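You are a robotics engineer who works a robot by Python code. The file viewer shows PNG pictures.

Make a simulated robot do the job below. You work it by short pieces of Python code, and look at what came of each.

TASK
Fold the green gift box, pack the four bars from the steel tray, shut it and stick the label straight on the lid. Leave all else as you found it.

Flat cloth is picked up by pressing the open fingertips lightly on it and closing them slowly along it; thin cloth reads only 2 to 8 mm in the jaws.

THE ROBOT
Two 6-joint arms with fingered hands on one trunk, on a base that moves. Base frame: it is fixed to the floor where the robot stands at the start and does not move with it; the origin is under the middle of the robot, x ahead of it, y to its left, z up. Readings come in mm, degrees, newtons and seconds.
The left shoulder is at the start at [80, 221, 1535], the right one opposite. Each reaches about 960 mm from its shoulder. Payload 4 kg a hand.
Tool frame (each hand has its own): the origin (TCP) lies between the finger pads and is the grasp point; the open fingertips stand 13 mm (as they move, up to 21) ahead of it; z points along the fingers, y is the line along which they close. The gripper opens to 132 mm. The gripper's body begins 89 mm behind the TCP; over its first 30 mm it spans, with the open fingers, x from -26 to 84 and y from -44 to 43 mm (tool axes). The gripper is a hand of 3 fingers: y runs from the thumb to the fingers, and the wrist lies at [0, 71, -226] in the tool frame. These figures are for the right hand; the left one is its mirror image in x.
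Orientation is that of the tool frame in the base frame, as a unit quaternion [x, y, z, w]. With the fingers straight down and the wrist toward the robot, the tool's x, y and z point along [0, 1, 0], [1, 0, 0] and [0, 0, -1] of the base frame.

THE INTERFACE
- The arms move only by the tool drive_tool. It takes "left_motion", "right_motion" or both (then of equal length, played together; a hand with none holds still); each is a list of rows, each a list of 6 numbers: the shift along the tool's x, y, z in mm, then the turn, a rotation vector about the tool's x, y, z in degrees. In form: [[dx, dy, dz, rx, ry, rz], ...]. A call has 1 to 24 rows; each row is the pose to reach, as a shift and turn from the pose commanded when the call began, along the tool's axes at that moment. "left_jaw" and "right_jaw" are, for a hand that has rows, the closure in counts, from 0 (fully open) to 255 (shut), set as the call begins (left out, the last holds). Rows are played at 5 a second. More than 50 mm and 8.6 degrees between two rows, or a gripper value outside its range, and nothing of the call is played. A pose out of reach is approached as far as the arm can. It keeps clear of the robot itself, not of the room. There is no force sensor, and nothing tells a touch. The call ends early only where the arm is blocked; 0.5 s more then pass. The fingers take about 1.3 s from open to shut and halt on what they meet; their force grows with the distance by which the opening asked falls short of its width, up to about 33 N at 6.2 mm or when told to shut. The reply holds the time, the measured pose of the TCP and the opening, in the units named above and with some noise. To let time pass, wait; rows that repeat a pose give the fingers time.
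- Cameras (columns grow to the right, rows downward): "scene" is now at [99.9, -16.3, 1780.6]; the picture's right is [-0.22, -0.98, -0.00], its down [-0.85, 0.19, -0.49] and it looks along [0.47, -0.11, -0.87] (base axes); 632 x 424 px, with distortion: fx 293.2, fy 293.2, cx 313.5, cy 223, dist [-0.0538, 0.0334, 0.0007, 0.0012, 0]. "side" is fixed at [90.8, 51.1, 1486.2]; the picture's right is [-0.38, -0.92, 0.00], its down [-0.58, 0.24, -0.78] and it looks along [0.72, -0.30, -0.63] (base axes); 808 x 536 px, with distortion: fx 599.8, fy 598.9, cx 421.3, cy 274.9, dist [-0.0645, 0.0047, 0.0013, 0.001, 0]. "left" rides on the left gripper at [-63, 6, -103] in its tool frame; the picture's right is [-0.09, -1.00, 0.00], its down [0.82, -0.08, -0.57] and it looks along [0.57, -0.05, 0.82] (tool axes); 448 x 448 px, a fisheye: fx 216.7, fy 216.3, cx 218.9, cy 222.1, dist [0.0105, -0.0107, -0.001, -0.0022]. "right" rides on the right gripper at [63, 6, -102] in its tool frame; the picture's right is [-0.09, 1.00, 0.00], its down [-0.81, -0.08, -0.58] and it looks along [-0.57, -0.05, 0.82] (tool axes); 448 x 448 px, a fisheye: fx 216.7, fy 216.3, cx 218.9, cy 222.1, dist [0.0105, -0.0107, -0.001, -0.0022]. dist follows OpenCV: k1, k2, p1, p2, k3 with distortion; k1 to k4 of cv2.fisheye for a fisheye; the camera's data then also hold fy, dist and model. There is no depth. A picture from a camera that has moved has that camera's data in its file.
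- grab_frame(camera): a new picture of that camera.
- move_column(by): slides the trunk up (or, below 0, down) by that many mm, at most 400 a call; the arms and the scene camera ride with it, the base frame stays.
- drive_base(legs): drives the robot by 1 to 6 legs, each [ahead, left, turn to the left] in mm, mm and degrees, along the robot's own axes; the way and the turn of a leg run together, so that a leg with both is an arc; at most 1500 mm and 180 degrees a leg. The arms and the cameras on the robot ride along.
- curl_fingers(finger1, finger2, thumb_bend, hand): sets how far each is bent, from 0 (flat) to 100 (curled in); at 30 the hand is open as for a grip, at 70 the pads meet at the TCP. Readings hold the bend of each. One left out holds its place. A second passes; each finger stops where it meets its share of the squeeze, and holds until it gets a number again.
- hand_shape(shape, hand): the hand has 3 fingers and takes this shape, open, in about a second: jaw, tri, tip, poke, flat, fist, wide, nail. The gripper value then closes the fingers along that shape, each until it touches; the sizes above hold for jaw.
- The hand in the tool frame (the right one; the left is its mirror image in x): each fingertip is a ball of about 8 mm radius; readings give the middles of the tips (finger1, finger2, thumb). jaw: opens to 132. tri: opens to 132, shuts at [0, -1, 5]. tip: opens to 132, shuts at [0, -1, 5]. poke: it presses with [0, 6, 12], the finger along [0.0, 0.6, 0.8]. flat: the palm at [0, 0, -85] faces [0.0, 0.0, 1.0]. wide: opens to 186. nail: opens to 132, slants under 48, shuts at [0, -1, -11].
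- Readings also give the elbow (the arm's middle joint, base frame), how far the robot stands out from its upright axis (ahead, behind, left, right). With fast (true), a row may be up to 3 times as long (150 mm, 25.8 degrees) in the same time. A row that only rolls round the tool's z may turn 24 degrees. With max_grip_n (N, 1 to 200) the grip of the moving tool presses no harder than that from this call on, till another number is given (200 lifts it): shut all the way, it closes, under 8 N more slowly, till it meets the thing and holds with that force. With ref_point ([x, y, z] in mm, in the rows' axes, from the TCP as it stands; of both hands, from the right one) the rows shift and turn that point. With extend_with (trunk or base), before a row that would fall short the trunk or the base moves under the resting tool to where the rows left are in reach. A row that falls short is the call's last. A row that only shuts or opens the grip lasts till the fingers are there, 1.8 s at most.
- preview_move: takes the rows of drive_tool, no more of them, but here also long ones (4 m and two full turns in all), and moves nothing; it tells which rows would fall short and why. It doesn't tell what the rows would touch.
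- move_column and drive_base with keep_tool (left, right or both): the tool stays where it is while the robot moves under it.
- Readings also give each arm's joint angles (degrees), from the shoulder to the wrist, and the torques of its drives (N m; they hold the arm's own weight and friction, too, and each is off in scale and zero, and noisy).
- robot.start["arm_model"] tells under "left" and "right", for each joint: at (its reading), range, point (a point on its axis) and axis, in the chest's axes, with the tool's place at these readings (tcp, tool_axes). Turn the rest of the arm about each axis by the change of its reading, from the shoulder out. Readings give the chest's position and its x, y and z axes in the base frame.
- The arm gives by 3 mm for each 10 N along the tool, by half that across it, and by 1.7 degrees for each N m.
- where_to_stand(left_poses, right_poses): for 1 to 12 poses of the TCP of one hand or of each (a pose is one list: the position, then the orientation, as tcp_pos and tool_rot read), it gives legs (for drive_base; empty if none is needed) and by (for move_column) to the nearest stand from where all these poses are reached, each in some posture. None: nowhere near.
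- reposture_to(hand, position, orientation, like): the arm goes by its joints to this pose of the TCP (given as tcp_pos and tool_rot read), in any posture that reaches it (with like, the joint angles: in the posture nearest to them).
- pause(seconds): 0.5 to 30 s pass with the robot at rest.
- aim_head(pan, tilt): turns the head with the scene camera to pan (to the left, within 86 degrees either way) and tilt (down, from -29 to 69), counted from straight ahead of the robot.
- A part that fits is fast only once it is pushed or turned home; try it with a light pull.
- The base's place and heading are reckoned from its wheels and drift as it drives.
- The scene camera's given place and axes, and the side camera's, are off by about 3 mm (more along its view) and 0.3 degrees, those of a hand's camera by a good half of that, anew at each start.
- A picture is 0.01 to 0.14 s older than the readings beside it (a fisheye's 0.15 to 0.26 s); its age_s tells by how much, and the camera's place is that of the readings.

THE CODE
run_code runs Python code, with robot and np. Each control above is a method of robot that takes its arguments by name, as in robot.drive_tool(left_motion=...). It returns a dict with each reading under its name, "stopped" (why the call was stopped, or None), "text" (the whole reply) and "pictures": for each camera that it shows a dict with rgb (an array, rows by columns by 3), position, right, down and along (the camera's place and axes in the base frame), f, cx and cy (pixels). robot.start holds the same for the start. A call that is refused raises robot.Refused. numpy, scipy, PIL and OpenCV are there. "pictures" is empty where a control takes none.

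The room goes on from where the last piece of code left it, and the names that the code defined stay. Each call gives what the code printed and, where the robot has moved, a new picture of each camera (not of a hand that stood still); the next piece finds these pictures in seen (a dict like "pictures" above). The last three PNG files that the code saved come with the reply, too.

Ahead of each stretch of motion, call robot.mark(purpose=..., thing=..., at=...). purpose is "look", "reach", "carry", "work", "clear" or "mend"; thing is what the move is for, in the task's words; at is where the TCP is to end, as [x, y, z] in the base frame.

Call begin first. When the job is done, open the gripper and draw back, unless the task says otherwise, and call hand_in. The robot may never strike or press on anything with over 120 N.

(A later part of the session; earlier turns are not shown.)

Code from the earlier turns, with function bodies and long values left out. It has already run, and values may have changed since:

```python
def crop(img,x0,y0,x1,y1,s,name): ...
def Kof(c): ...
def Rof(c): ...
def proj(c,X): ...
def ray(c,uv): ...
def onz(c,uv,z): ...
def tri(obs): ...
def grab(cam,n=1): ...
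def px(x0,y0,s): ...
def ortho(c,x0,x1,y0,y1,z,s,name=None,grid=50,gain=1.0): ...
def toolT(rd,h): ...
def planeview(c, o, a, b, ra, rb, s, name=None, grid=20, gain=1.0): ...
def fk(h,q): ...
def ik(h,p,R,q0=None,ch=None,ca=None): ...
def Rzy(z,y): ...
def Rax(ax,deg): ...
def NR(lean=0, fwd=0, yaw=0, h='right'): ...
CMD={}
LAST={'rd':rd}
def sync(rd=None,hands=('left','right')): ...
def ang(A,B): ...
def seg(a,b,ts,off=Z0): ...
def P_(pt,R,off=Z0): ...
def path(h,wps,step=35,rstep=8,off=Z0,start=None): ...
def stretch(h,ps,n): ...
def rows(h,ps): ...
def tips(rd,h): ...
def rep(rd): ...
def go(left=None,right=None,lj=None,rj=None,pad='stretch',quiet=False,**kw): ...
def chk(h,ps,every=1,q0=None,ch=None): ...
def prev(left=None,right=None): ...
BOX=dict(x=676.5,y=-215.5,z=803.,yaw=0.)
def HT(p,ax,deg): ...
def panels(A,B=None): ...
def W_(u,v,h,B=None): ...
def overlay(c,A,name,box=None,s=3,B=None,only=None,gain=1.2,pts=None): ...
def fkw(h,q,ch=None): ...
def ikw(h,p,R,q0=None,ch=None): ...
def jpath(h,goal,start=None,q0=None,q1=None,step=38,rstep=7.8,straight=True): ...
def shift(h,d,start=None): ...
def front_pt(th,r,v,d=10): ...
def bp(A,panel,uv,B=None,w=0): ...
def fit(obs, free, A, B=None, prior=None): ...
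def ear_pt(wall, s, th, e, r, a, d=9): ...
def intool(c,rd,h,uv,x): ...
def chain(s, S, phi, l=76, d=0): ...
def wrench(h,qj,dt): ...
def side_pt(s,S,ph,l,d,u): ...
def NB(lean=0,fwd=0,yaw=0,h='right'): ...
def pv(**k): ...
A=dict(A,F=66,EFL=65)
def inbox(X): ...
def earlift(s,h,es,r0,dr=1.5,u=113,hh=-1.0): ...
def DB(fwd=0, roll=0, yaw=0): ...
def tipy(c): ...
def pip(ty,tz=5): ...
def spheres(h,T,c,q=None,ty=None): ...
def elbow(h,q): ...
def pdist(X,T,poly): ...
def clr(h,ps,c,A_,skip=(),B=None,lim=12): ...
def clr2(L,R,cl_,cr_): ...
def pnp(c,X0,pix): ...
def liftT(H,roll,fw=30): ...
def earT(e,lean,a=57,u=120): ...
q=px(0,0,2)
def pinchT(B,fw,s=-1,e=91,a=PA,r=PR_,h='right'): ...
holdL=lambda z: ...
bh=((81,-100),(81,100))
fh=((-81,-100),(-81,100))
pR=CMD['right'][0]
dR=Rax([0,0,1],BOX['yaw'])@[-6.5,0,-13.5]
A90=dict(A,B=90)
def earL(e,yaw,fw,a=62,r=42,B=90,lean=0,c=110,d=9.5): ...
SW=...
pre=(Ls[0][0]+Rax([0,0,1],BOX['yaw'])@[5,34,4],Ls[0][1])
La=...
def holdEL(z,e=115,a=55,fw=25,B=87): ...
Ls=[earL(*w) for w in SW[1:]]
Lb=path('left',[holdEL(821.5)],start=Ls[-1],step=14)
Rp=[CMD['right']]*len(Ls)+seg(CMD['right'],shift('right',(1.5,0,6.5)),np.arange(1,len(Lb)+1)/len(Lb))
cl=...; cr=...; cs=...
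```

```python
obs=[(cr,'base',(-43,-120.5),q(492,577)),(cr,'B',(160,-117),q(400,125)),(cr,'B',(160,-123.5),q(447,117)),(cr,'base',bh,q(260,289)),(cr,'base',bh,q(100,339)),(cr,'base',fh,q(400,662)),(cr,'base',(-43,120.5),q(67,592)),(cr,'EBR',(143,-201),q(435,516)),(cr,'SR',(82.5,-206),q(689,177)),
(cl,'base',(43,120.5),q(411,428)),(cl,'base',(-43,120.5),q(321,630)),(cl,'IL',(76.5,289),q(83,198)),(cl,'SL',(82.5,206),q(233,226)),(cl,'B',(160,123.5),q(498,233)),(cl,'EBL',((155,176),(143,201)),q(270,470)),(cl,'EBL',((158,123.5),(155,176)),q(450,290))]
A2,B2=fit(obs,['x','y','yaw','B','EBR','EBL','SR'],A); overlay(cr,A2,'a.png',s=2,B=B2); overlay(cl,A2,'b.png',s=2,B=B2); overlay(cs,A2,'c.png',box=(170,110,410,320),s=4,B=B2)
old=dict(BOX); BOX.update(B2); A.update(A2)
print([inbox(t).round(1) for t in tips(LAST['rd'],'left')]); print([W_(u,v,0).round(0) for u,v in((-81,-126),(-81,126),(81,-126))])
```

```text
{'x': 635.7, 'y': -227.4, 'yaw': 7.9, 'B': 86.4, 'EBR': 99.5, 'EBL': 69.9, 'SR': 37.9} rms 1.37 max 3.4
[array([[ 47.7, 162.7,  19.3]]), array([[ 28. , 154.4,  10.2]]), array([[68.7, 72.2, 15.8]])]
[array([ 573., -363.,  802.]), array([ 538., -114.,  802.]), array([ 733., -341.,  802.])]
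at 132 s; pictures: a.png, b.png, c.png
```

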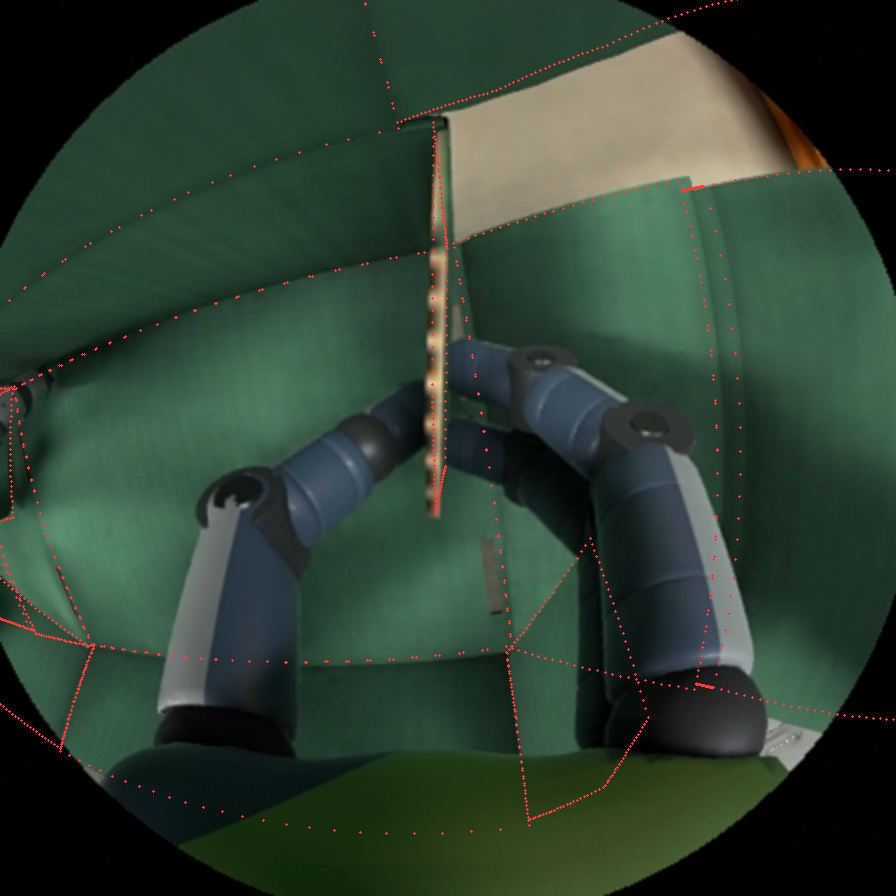

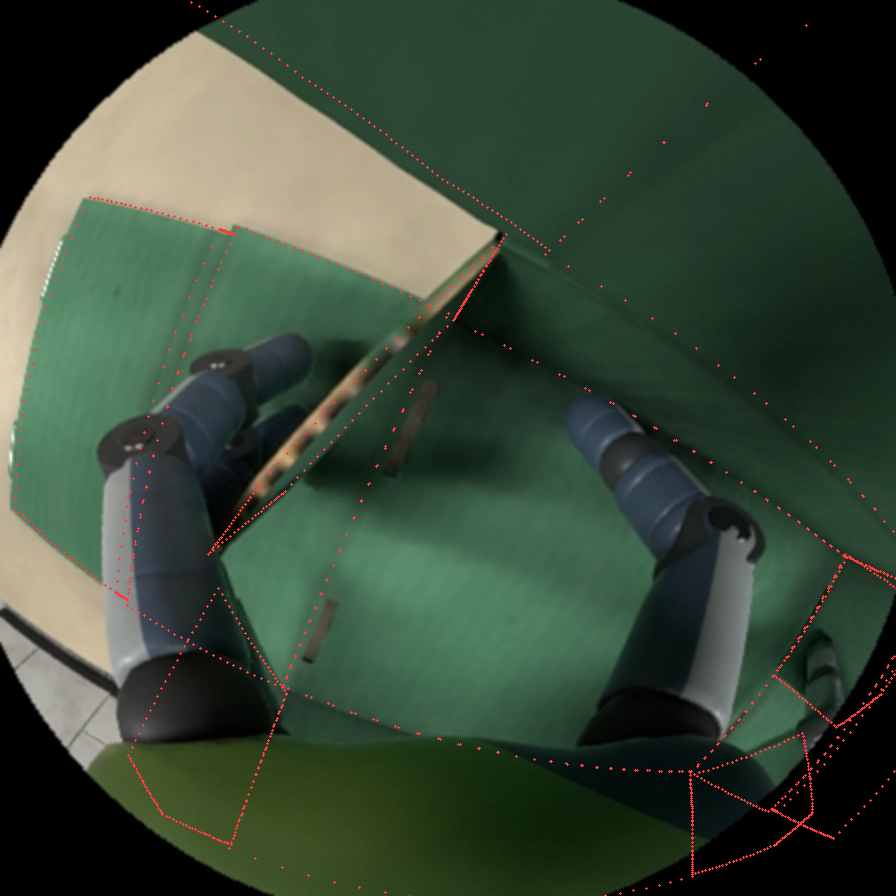

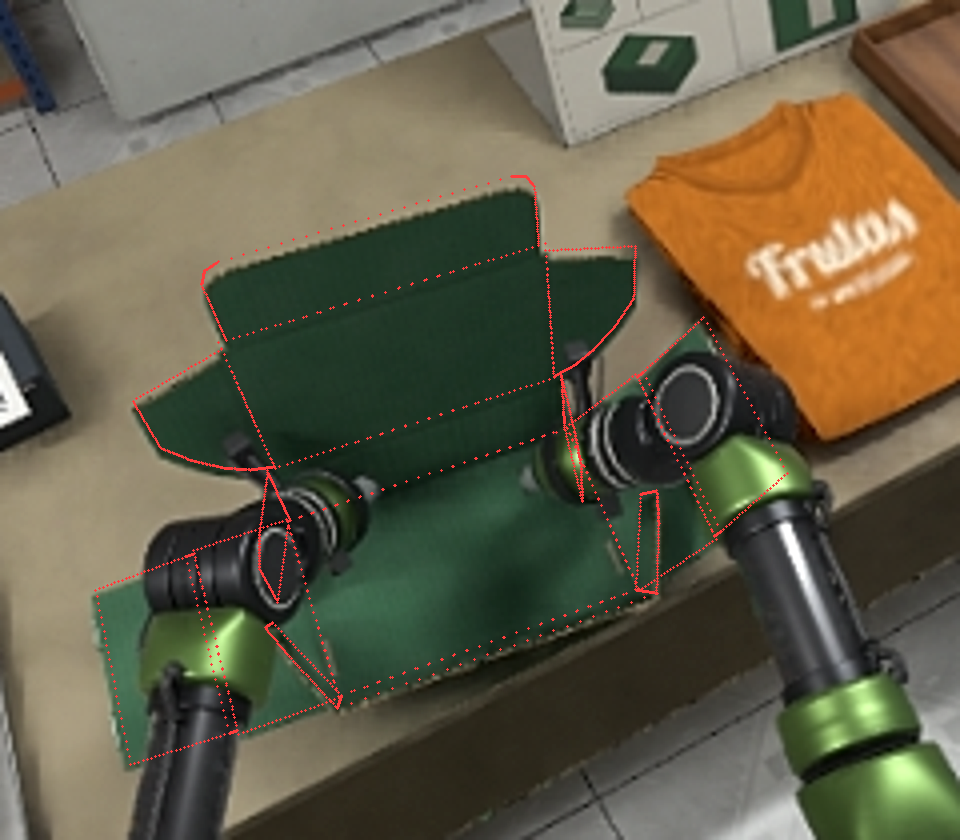

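```python
print([j['range'] for j in robot.start['arm_model']['left']['joints']] if isinstance(robot.start['arm_model']['left'],dict) and 'joints' in robot.start['arm_model']['left'] else robot.start['arm_model']['left'])
def holdEL(z,e=115,a=55,fw=25,B=86.5,yaw=None):
    p=ear_pt('B',1,B,e,15,a,d=1.5); return (np.array([p[0],p[1],z]),NB(0,fw,90-e if yaw is None else yaw,'left'))
L1=path('left',[holdEL(821.5,e=92,a=52,yaw=-14)],step=7)
L2=[holdEL(821.5,e=e,a=52,yaw=y) for e,y in((103,-19),(113,-24),(122,-28))]+[holdEL(817,122,52,yaw=-28),holdEL(813.5,122,52,yaw=-28)]
print(len(L1),[inbox(T[0]).round(0) for T in L1+L2]); chk('left',L1+L2); clr('left',L1,[110,160,210,255][:len(L1)],A,skip=('EBL',)); clr('left',L2,255,A,skip=('EBL',)); pv(left=L1+L2)
```

```text
{'at': [-14.99, 35.56, 0.0, 39.16, 10.38, -113.29, 15.73], 'range': [[-107.0, 107.0], [-66.0, 124.0], [0.0, 0.0], [2.0, 147.0], [-164.0, 164.0], [-115.0, 115.0], [-172.0, 172.0]], 'point': [[74.8, 222.5, 103.8], [75.1, 222.4, 0.2], [138.6, 205.4, -91.1], [316.5, 157.7, -282.0], [409.0, 132.9, -347.1], [625.9, 74.8, -407.7], [581.2, 74.8, -461.5]], 'axis': [[-0.0032, 0.001, 1.0], [-0.2586, -0.966, 0.0001], [0.0, 0.0, 0.0], [-0.2586, -0.966, 0.0001], [-0.9327, 0.2497, 0.2604], [-0.209, -0.9623, 0.1741], [0.6388, 0.0004, 0.7694]], 'slides': [False, False, False, False, False, False, False], 'tcp': [556.4, 74.7, -633.7], 'tool_axes': [[0.0005, 1.0, -0.001], [1.0, -0.0005, 0.0052], [0.0052, -0.001, -1.0]]}
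3 [array([[ 43., 119.,  20.]]), array([[ 37., 121.,  20.]]), array([[ 30., 123.,  20.]]), array([[ 31., 113.,  20.]]), array([[ 34., 105.,  20.]]), array([[37., 97., 20.]]), array([[37., 97., 15.]]), array([[37., 97., 12.]])]
left 8 rows; worst 0.0 qmin [-20.9  -6.8   0.   91.8   6.3 -50.7 106.4] qmax [-12.8  -3.3   0.   96.8  26.1 -43.  135.3] end [-20.9  -3.3   0.   91.8   6.5 -43.  135.1]
left clear {'base': (6.0, 2, 'th0'), 'EFL': (5.0, 2, 'f15'), 'SL': (0.9, 2, 'f10'), 'table': (3.9, 2, 'f10')}
left clear {'base': (-7.1, 4, 'f10'), 'EFL': (7.4, 0, 'f14'), 'SL': (3.7, 0, 'f10'), 'table': (-4.1, 4, 'f10')}
every row is in reach
at 132 s; pictures: scene, side
```

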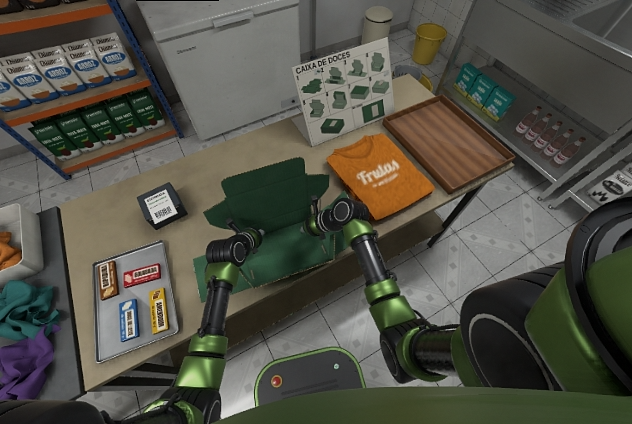

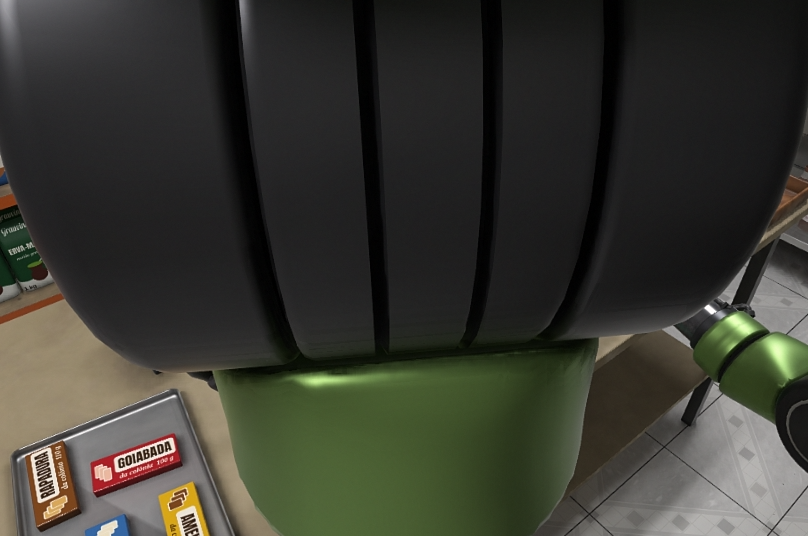

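```python
robot.mark(purpose='work',thing='hold the back wall of the green gift box by its left ear',at=[float(x) for x in L2[-1][0]])
rd=go(left=L1+[L1[-1]]*2+L2,lj=255)
A.update(EBL=120)
cr=grab('right',2); cl=grab('left',2); cs=grab('scene',2); overlay(cr,A,'a.png',s=2); overlay(cl,A,'b.png',s=2); overlay(cs,A,'c.png',box=(170,110,410,320),s=4)
```

```text
t 134.7 stopped None chest [129.9, -215.3, 1439.3]
left tcp [ 663.4 -125.5  819.3] err [4.3 0.5 5.8] aerr [ 0.7  0.  -0.5] w 25.4 q [-21.1, -3.3, 0.0, 93.1, 6.0, -44.6, 134.9]
   tips [[661.2, -99.5, 820.0], [635.0, -100.2, 810.8], [672.1, -134.6, 815.3]] local [[-12.2, 22.5, 5.3], [11.5, 37.0, 4.4], [0.0, -12.5, 4.3]] tq [-0.37, 1.74, -0.73, -0.03, 1.7, -0.71, 1.38]
right tcp [ 674.4 -336.9  837. ] err [ 0.1 -4.   2.1] aerr [ 0.2 -0.6 -0.3] w 0.3 q [-3.8, -0.4, 0.0, 92.9, 42.3, -73.4, 75.4]
   tips [[687.6, -346.5, 837.0], [664.9, -344.7, 829.9], [675.1, -332.4, 834.0]] local [[11.4, 10.4, 5.2], [-12.0, 7.2, 2.3], [-0.4, -4.4, 3.1]] tq [-1.66, 6.75, -0.69, 4.36, 0.62, -0.69, 0.23]
at 136 s; pictures: scene, left, side, a.png, b.png, c.png
```

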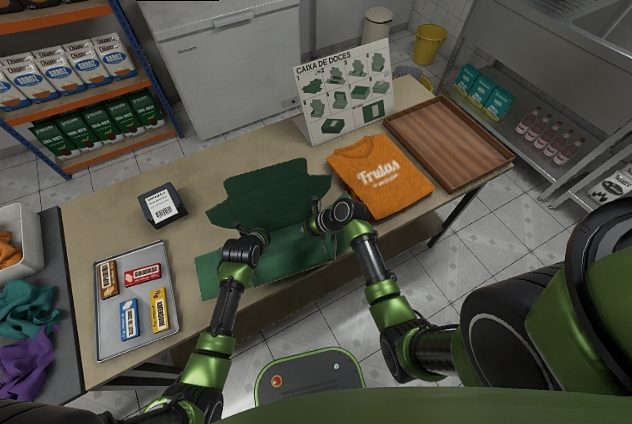

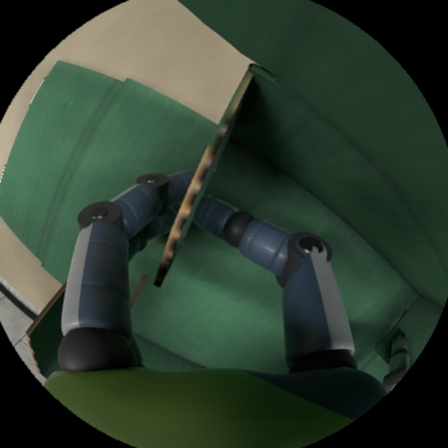

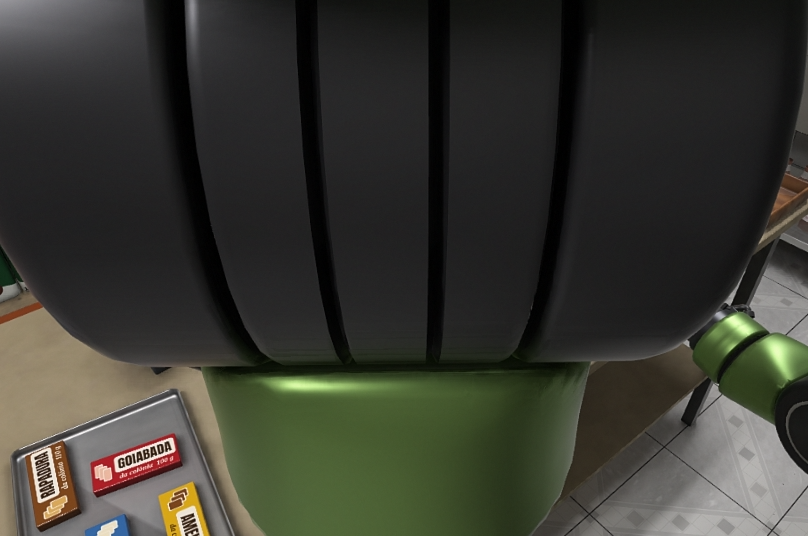

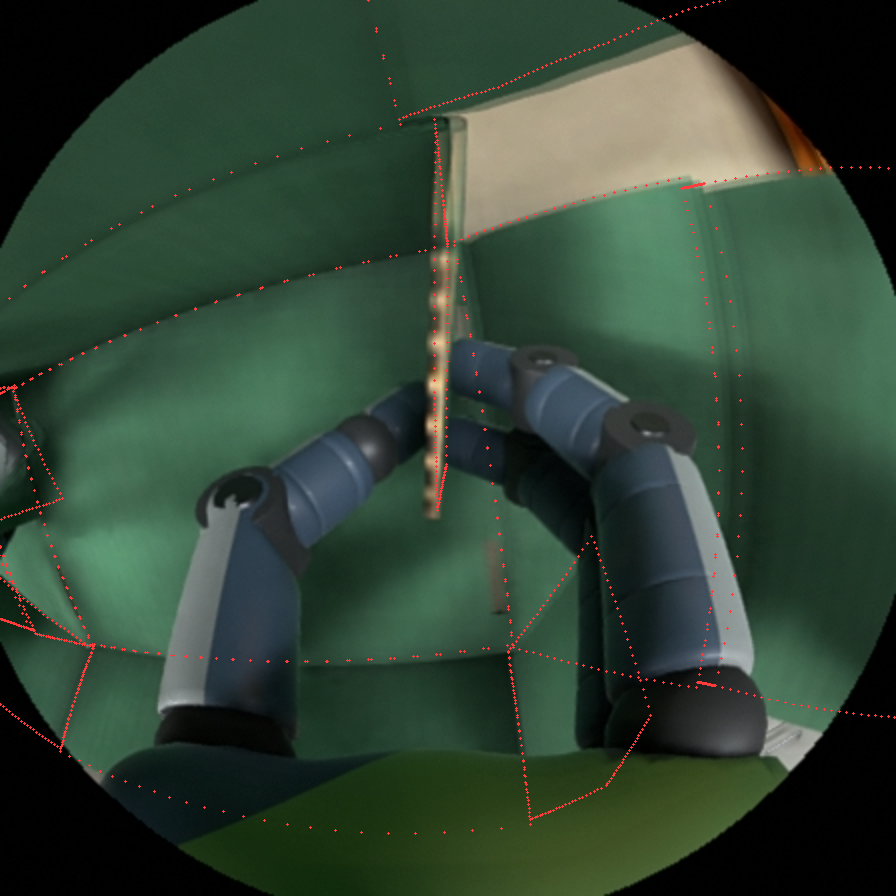

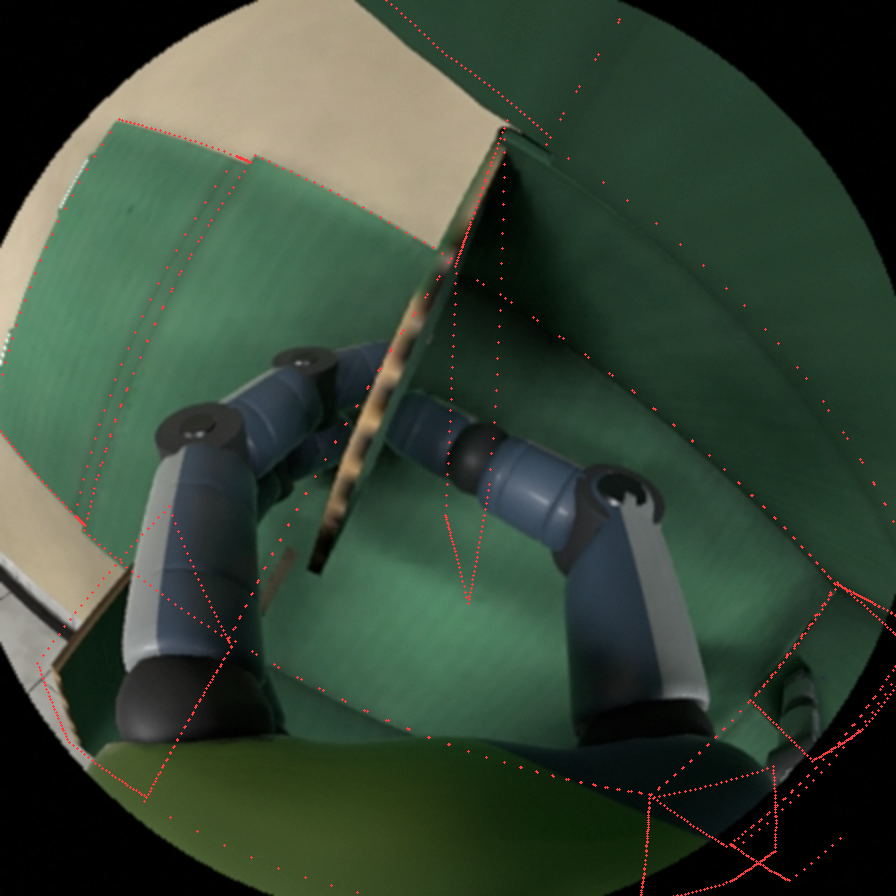

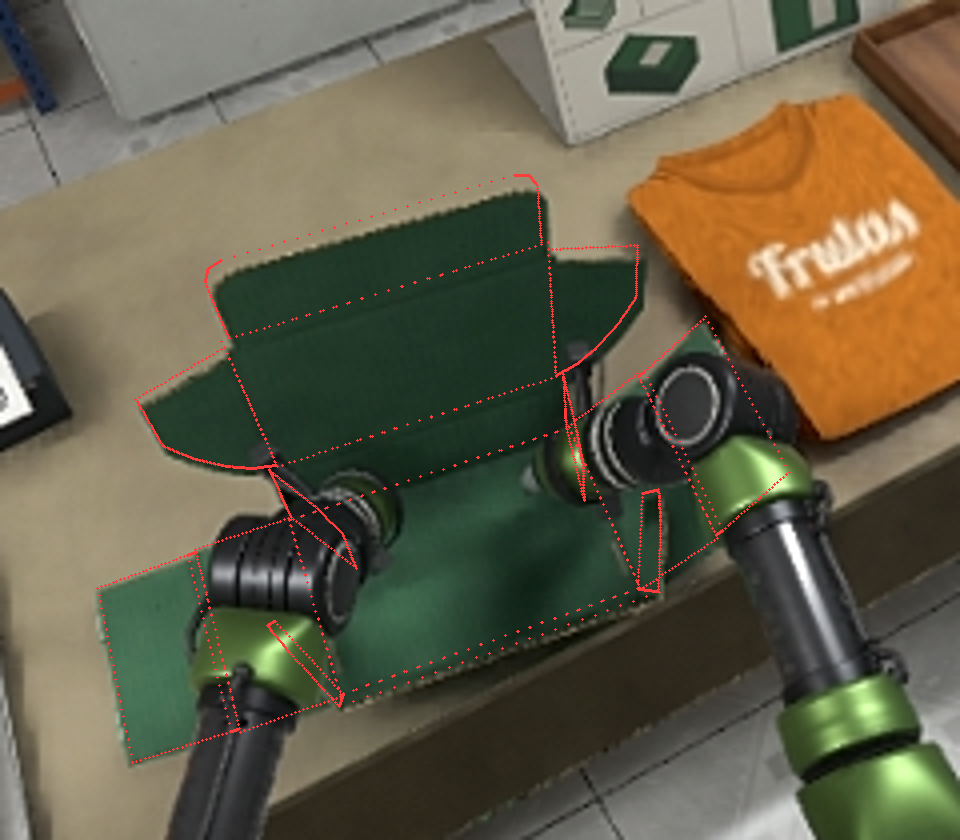

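```python
rd=robot.pause(seconds=.5); LAST['rd']=rd; rep(rd); print(rd['left_bend'],rd['right_bend'])
cr=grab('right',2); cl=grab('left',2); cs=grab('scene',2); overlay(cr,A,'a.png',s=2,gain=1.5); overlay(cl,A,'b.png',s=2,gain=1.5); overlay(cl,None,'c.png',box=(110,130,290,310),s=5,gain=2)
```

```text
t 136.1 stopped None chest [128.7, -213.3, 1440.4]
left tcp [ 660.5 -120.8  817.5] err [1.4 5.2 4. ] aerr [ 0.7  0.6 -0.2] w 18.3 q [-20.8, -3.4, 0.0, 93.1, 6.0, -45.0, 134.9]
   tips [[660.9, -99.4, 819.8], [634.9, -102.4, 811.1], [654.6, -116.2, 821.6]] local [[-12.5, 17.2, 3.6], [12.0, 29.8, 2.0], [0.2, 7.2, -4.5]] tq [-5.49, 5.07, -0.67, 3.72, 3.19, 0.67, 1.38]
right tcp [ 675.4 -336.7  836.9] err [ 1.1 -3.8  2. ] aerr [ 0.  -0.5 -0.7] w 0.6 q [-3.8, -0.5, 0.0, 92.9, 42.2, -73.2, 75.6]
   tips [[688.5, -346.4, 836.9], [665.8, -344.4, 829.8], [676.1, -332.3, 833.9]] local [[11.4, 10.4, 5.2], [-12.0, 7.2, 2.3], [-0.4, -4.4, 3.1]] tq [-3.51, 8.04, -0.47, 4.68, 1.22, -0.55, -0.02]
[65.0, 57.0, 81.0] [69.0, 71.0, 70.0]
at 136 s; pictures: scene, side, a.png, b.png, c.png
```

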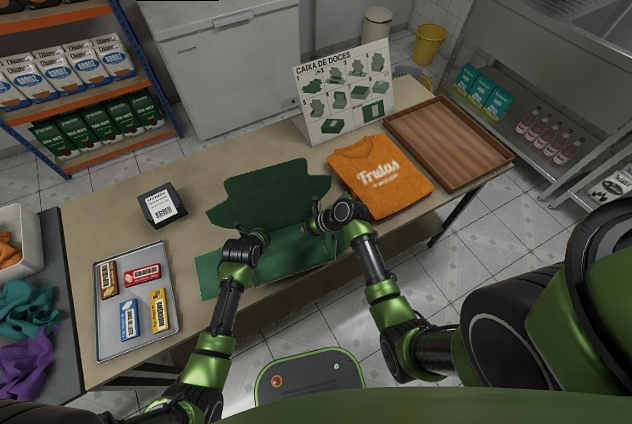

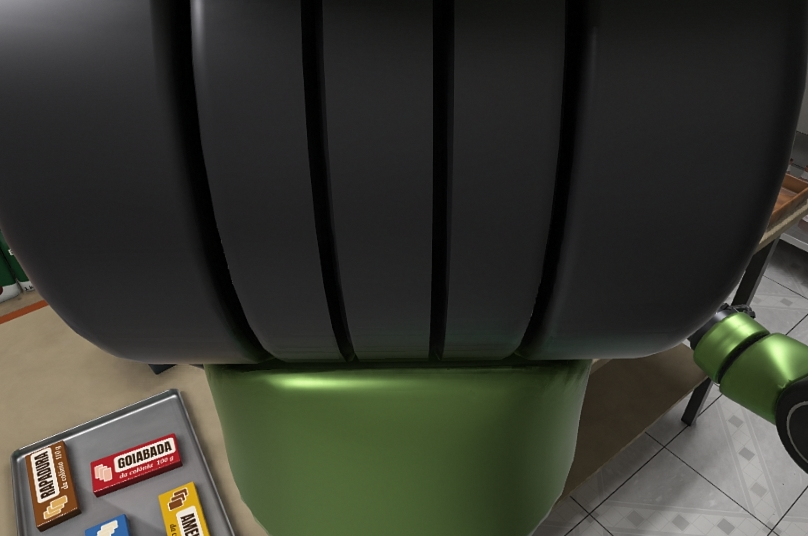

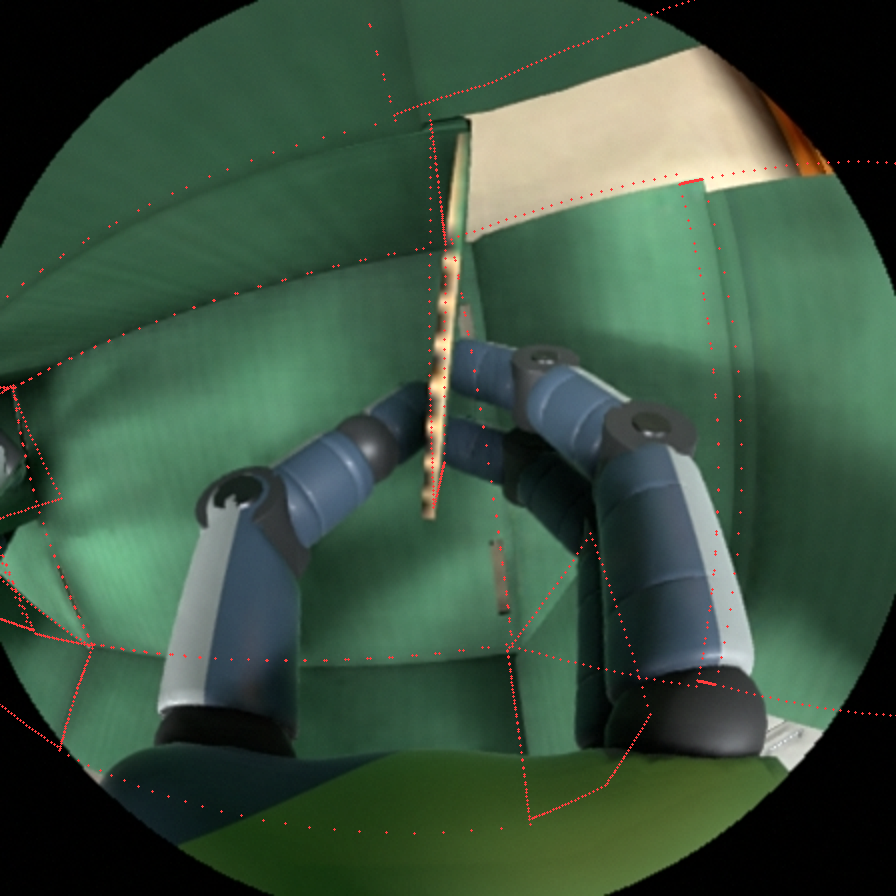

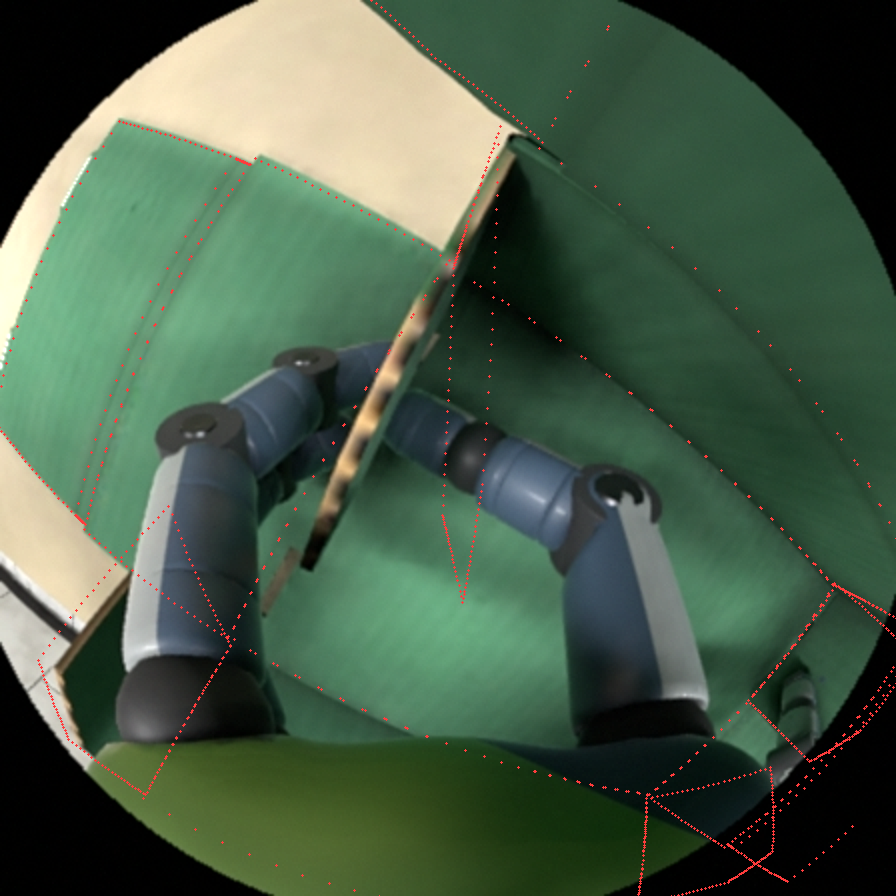

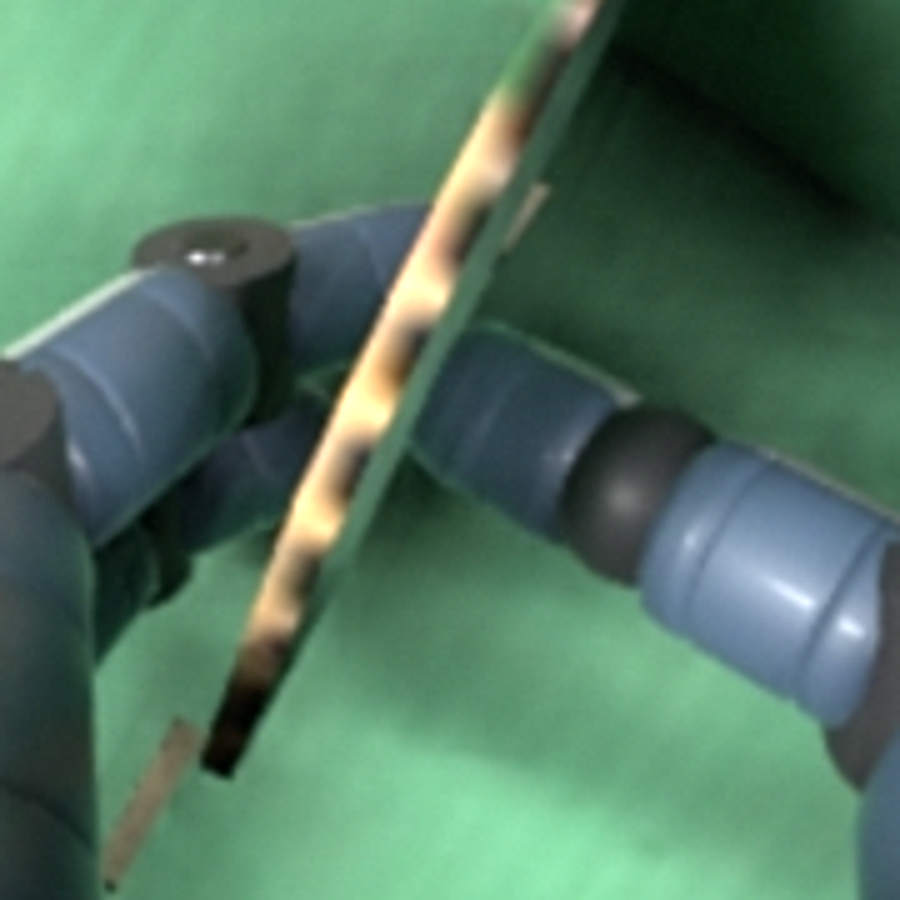

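```python
robot.mark(purpose='mend',thing='left back ear of the green gift box: let the pinch close',at=[float(x) for x in holdEL(823,122,52,yaw=-28)[0]])
T=holdEL(823.5,120,52,yaw=-26)
rd=go(left=seg(CMD['left'],T,[.6,1,1,1])); print(rd['left_bend'])
print([inbox(t).round(1) for t in tips(rd,'left')])
cr=grab('right',1); cl=grab('left',1); overlay(cr,A,'a.png',s=2,gain=1.5); overlay(cl,A,'b.png',s=2,gain=1.5)
```

```text
t 137.3 stopped None chest [131.0, -215.4, 1439.2]
left tcp [ 657.2 -121.6  821.4] err [-0.8  2.9 -2.1] aerr [0.4 0.2 0.1] w 12.5 q [-20.4, -4.4, 0.0, 94.5, 8.3, -45.1, 132.0]
   tips [[659.6, -101.5, 822.8], [635.4, -105.1, 812.8], [652.4, -116.3, 824.0]] local [[-12.5, 15.3, 4.4], [11.7, 25.8, 4.3], [-0.2, 7.1, -2.7]] tq [-1.96, 8.32, -0.55, 12.06, 1.17, 1.18, 0.29]
right tcp [ 675.4 -337.5  837.9] err [ 1.1 -4.6  3. ] aerr [ 0.  -0.4 -0.7] w 0.6 q [-3.8, -0.5, 0.0, 93.3, 42.1, -73.3, 75.8]
   tips [[688.7, -348.0, 838.2], [665.8, -345.2, 830.9], [676.1, -333.1, 834.9]] local [[11.7, 11.2, 5.0], [-12.0, 7.2, 2.3], [-0.4, -4.4, 3.1]] tq [-3.78, 7.31, -0.44, 4.05, 1.35, -0.83, 0.0]
[65.0, 59.0, 77.0]
[array([[ 41. , 121.4,  20.8]]), array([[ 16.6, 121.2,  10.8]]), array([[ 31.9, 107.8,  22. ]])]
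at 137 s; pictures: scene, left, side, a.png, b.png
```

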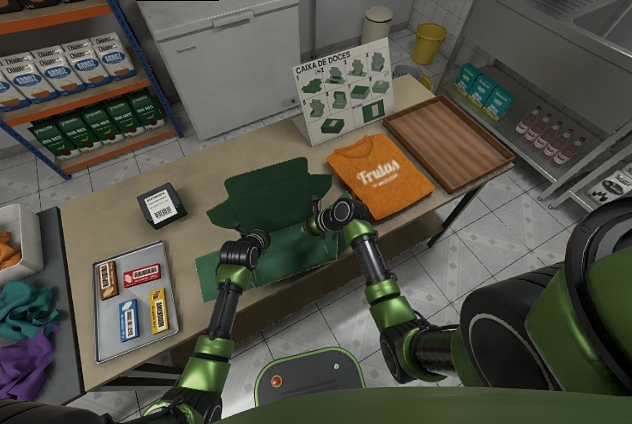

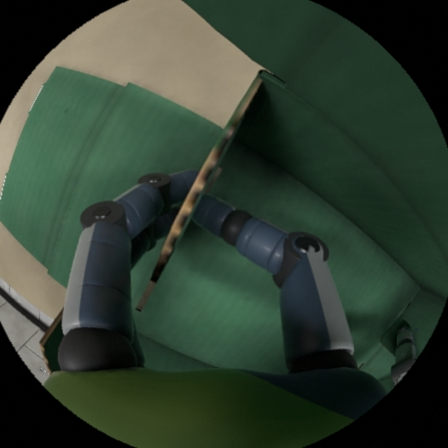

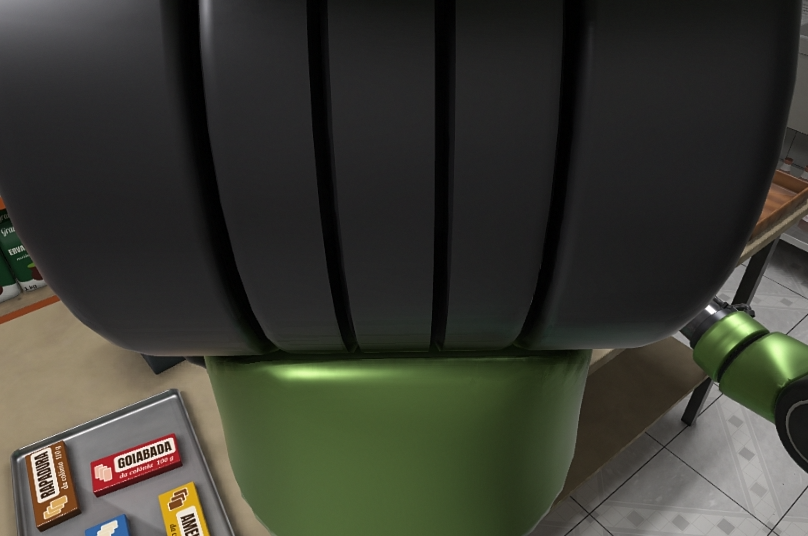

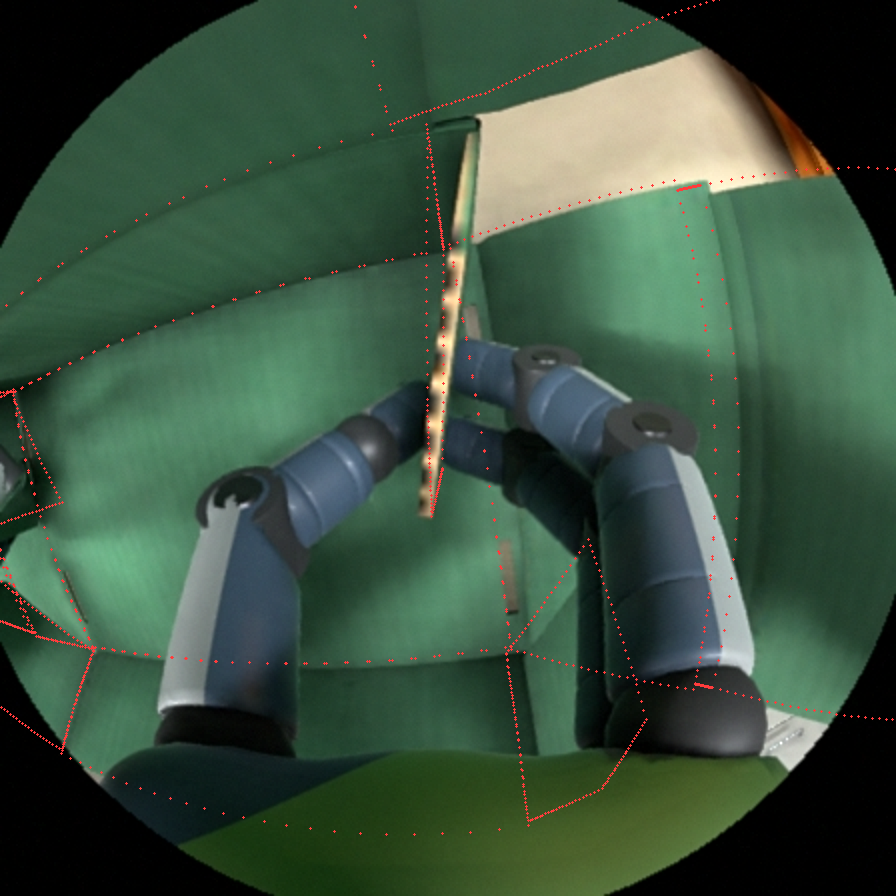

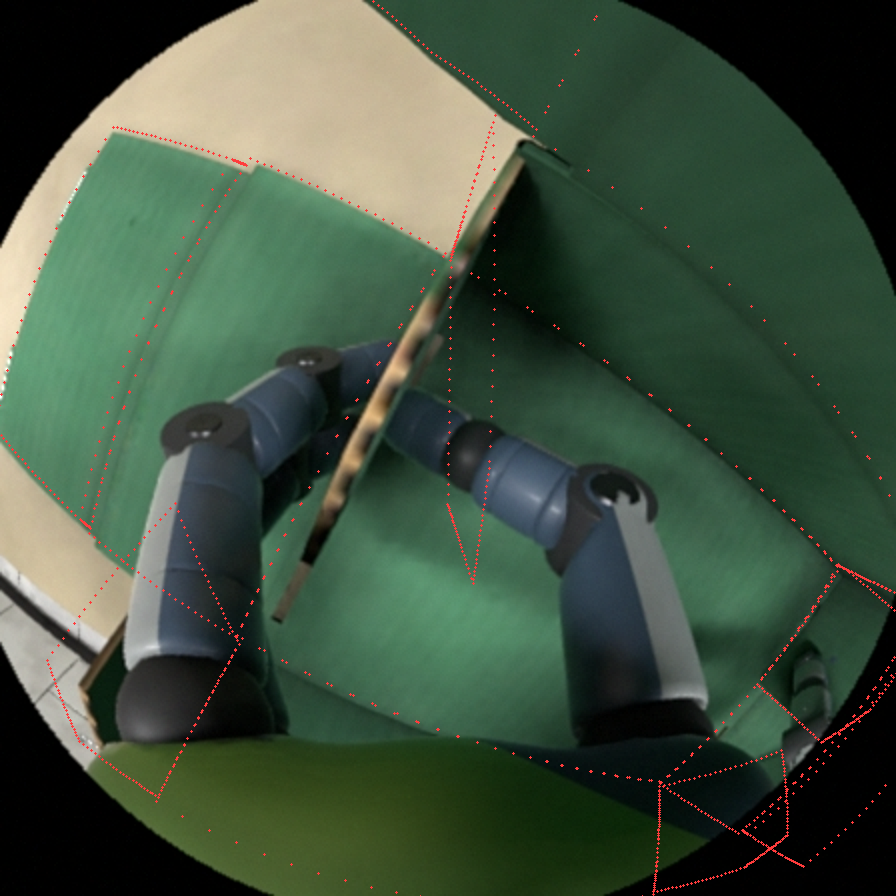

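```python
obs=[(cr,'base',(-43,-120.5),q(508,577)),(cr,'B',(160,-117),q(428,128)),(cr,'B',(160,-123.5),q(478,119)),(cr,'base',bh,q(260,291)),(cr,'base',bh,q(100,341)),(cr,'base',fh,q(400,662)),(cr,'base',(-43,120.5),q(70,594)),(cr,'EBR',(143,-201),q(426,516)),(cr,'SR',(82.5,-206),q(707,181)),
(cl,'base',(-43,120.5),q(290,592)),(cl,'IL',(76.5,289),q(112,132)),(cl,'SL',(82.5,206),q(257,165)),(cl,'B',(160,123.5),q(522,142)),(cl,'EBL',(143,201),q(310,560)),(cl,'base',bh,q(650,394))]
A2,B2=fit(obs,['x','y','yaw','B','EBR','EBL','SR'],A); overlay(cr,A2,'a.png',s=2,B=B2,gain=1.5); overlay(cl,A2,'b.png',s=2,B=B2,gain=1.5)
BOX.update(B2); A.update(A2); print([inbox(t).round(1) for t in tips(LAST['rd'],'left')],[inbox(t).round(1) for t in tips(LAST['rd'],'right')])
print([W_(u,v,0).round(0) for u,v in((-81,-126),(-81,126),(81,-126))])
```

```text
{'x': 635.9, 'y': -233.8, 'yaw': 8.0, 'B': 87.0, 'EBR': 105.2, 'EBL': 93.1, 'SR': 37.5} rms 1.78 max 4.2
[array([[ 41.8, 127.7,  20.8]]), array([[ 17.4, 127.6,  10.8]]), array([[ 32.7, 114.1,  22. ]])] [array([[  36.5, -120.4,   36.2]]), array([[  14.2, -114.5,   28.9]]), array([[  26. , -103.8,   32.9]])]
[array([ 573., -370.,  802.]), array([ 538., -120.,  802.]), array([ 734., -347.,  802.])]
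at 137 s; pictures: a.png, b.png
```

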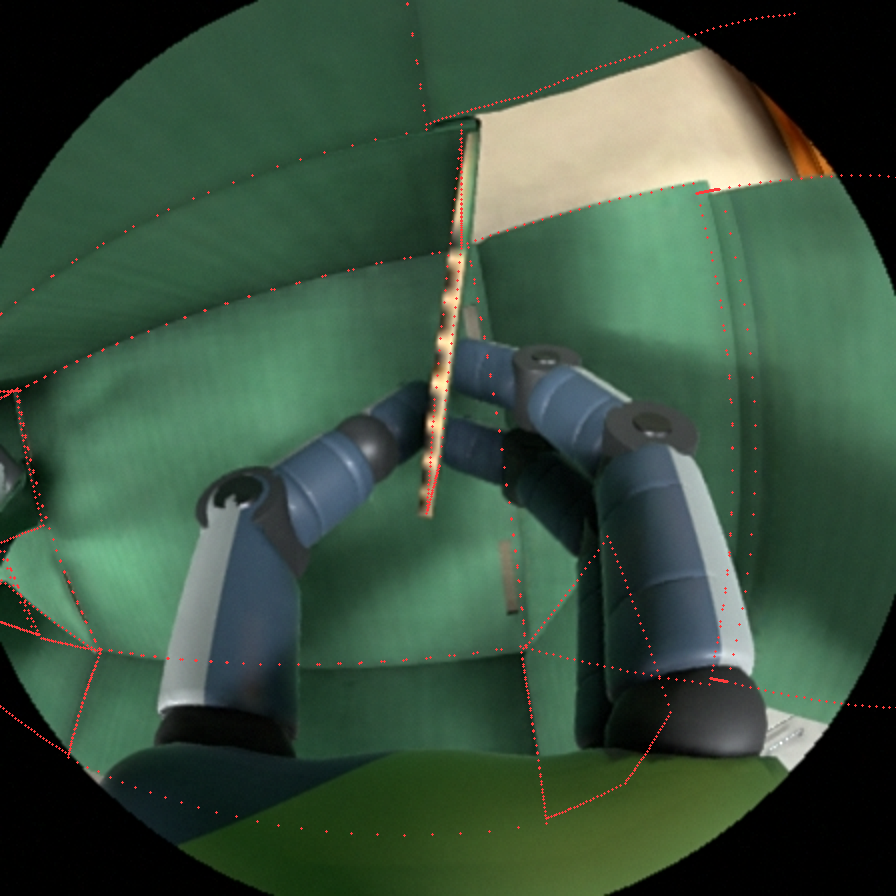

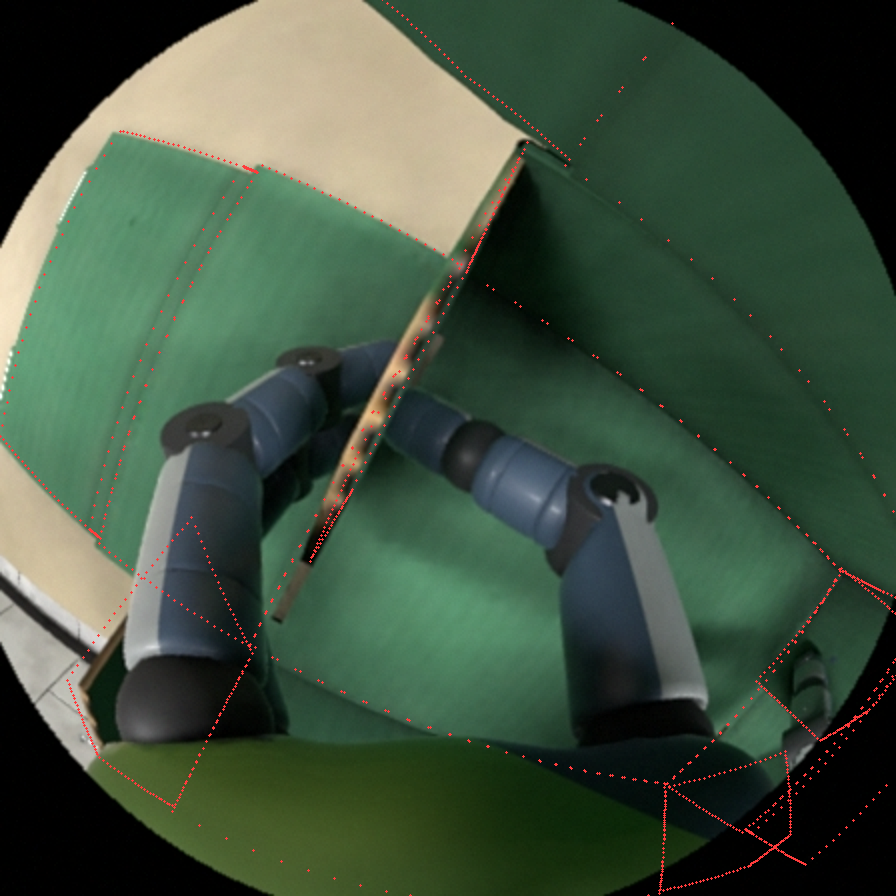

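```python
def fork(T,Fm,fw=0,h='right'):
    # hand pose from thumb tip and finger midpoint (box coordinates); returns pose and jaw counts
    T=W_(*T); Fm=W_(*Fm); y=Fm-T; D=np.linalg.norm(y); y/=D
    z=np.array([0,0,-1.])-y*(-y[2]); R=Rzy(z/np.linalg.norm(z),y)
    R=R@Rax([0,1,0],fw if h=='right' else -fw)
    return ((T+Fm)/2-R[:,2]*4.6,R),(74.5-D/2)*255/66
def thumbT(T,yaw,lean,c,fw=0,h='right'):
    s=-1 if h=='right' else 1
    D=2*tipy(c)+1; d=np.array([-np.sin(np.radians(yaw))*np.cos(np.radians(lean)),s*np.cos(np.radians(yaw))*np.cos(np.radians(lean)),-np.sin(np.radians(lean))])
    return fork(T,np.array(T)+D*d,fw,h)[0]
T,c=fork((0,-100,50),(0,-200,50),10); print(np.round(T[1]-NB(0,10),2))
for nm,(Tt,Fm) in dict(K0=((-30,-258,100),(-95,-340,58)),K1=((-35,-136,145),(-105,-212,95)),K2=((-50,-58,116),(-126,-123,58)),K3=((-45,-72,84),(-93,-121,45)),K4=((-55,-84,48),(-93,-121,25))).items():
    for fw in(0,-15):
        T,c=fork(Tt,Fm,fw); q_,e_=ikw('right',*T); print(nm,fw,round(c),q_,round(e_,1),elbow('right',q_).round(0))
```

```text
[[ 0. -0.  0.]
 [-0. -0. -0.]
 [ 0.  0.  0.]]
K0 0 70 [ 34.7   3.8   0.   92.4  62.3 -97.   93.5] 0.0 [ 257. -472. 1068.]
K0 -15 70 [  33.8   13.3    0.    79.2   63.1 -105.9  100.4] 0.0 [ 307. -504. 1084.]
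K1 0 66 [ 21.2 -10.1   0.  112.1  63.5 -83.3 106.5] 0.0 [ 179. -425. 1064.]
K1 -15 66 [ 22.8  -1.3   0.  102.   67.8 -94.9 114.4] 0.0 [ 233. -447. 1064.]
K2 0 65 [  7.4 -21.5   0.  113.7  65.2 -59.5 105.3] 0.0 [ 104. -422. 1077.]
K2 -15 65 [ 13.2 -13.3   0.  106.2  70.1 -76.  111.7] 0.0 [ 157. -424. 1066.]
K3 0 135 [  9.  -16.    0.  106.1  67.3 -64.7 100.3] 0.0 [ 139. -425. 1069.]
K3 -15 135 [ 13.1  -7.5   0.   97.4  70.7 -79.7 107.3] 0.0 [ 194. -433. 1063.]
K4 0 176 [  6.6 -15.5   0.  103.9  60.5 -62.  103.5] 0.0 [ 142. -428. 1068.]
K4 -15 176 [ 11.5  -7.2   0.   95.3  64.7 -77.2 109.3] 0.0 [ 196. -434. 1063.]
at 137 s; pictures: none, as the robot has not moved
```

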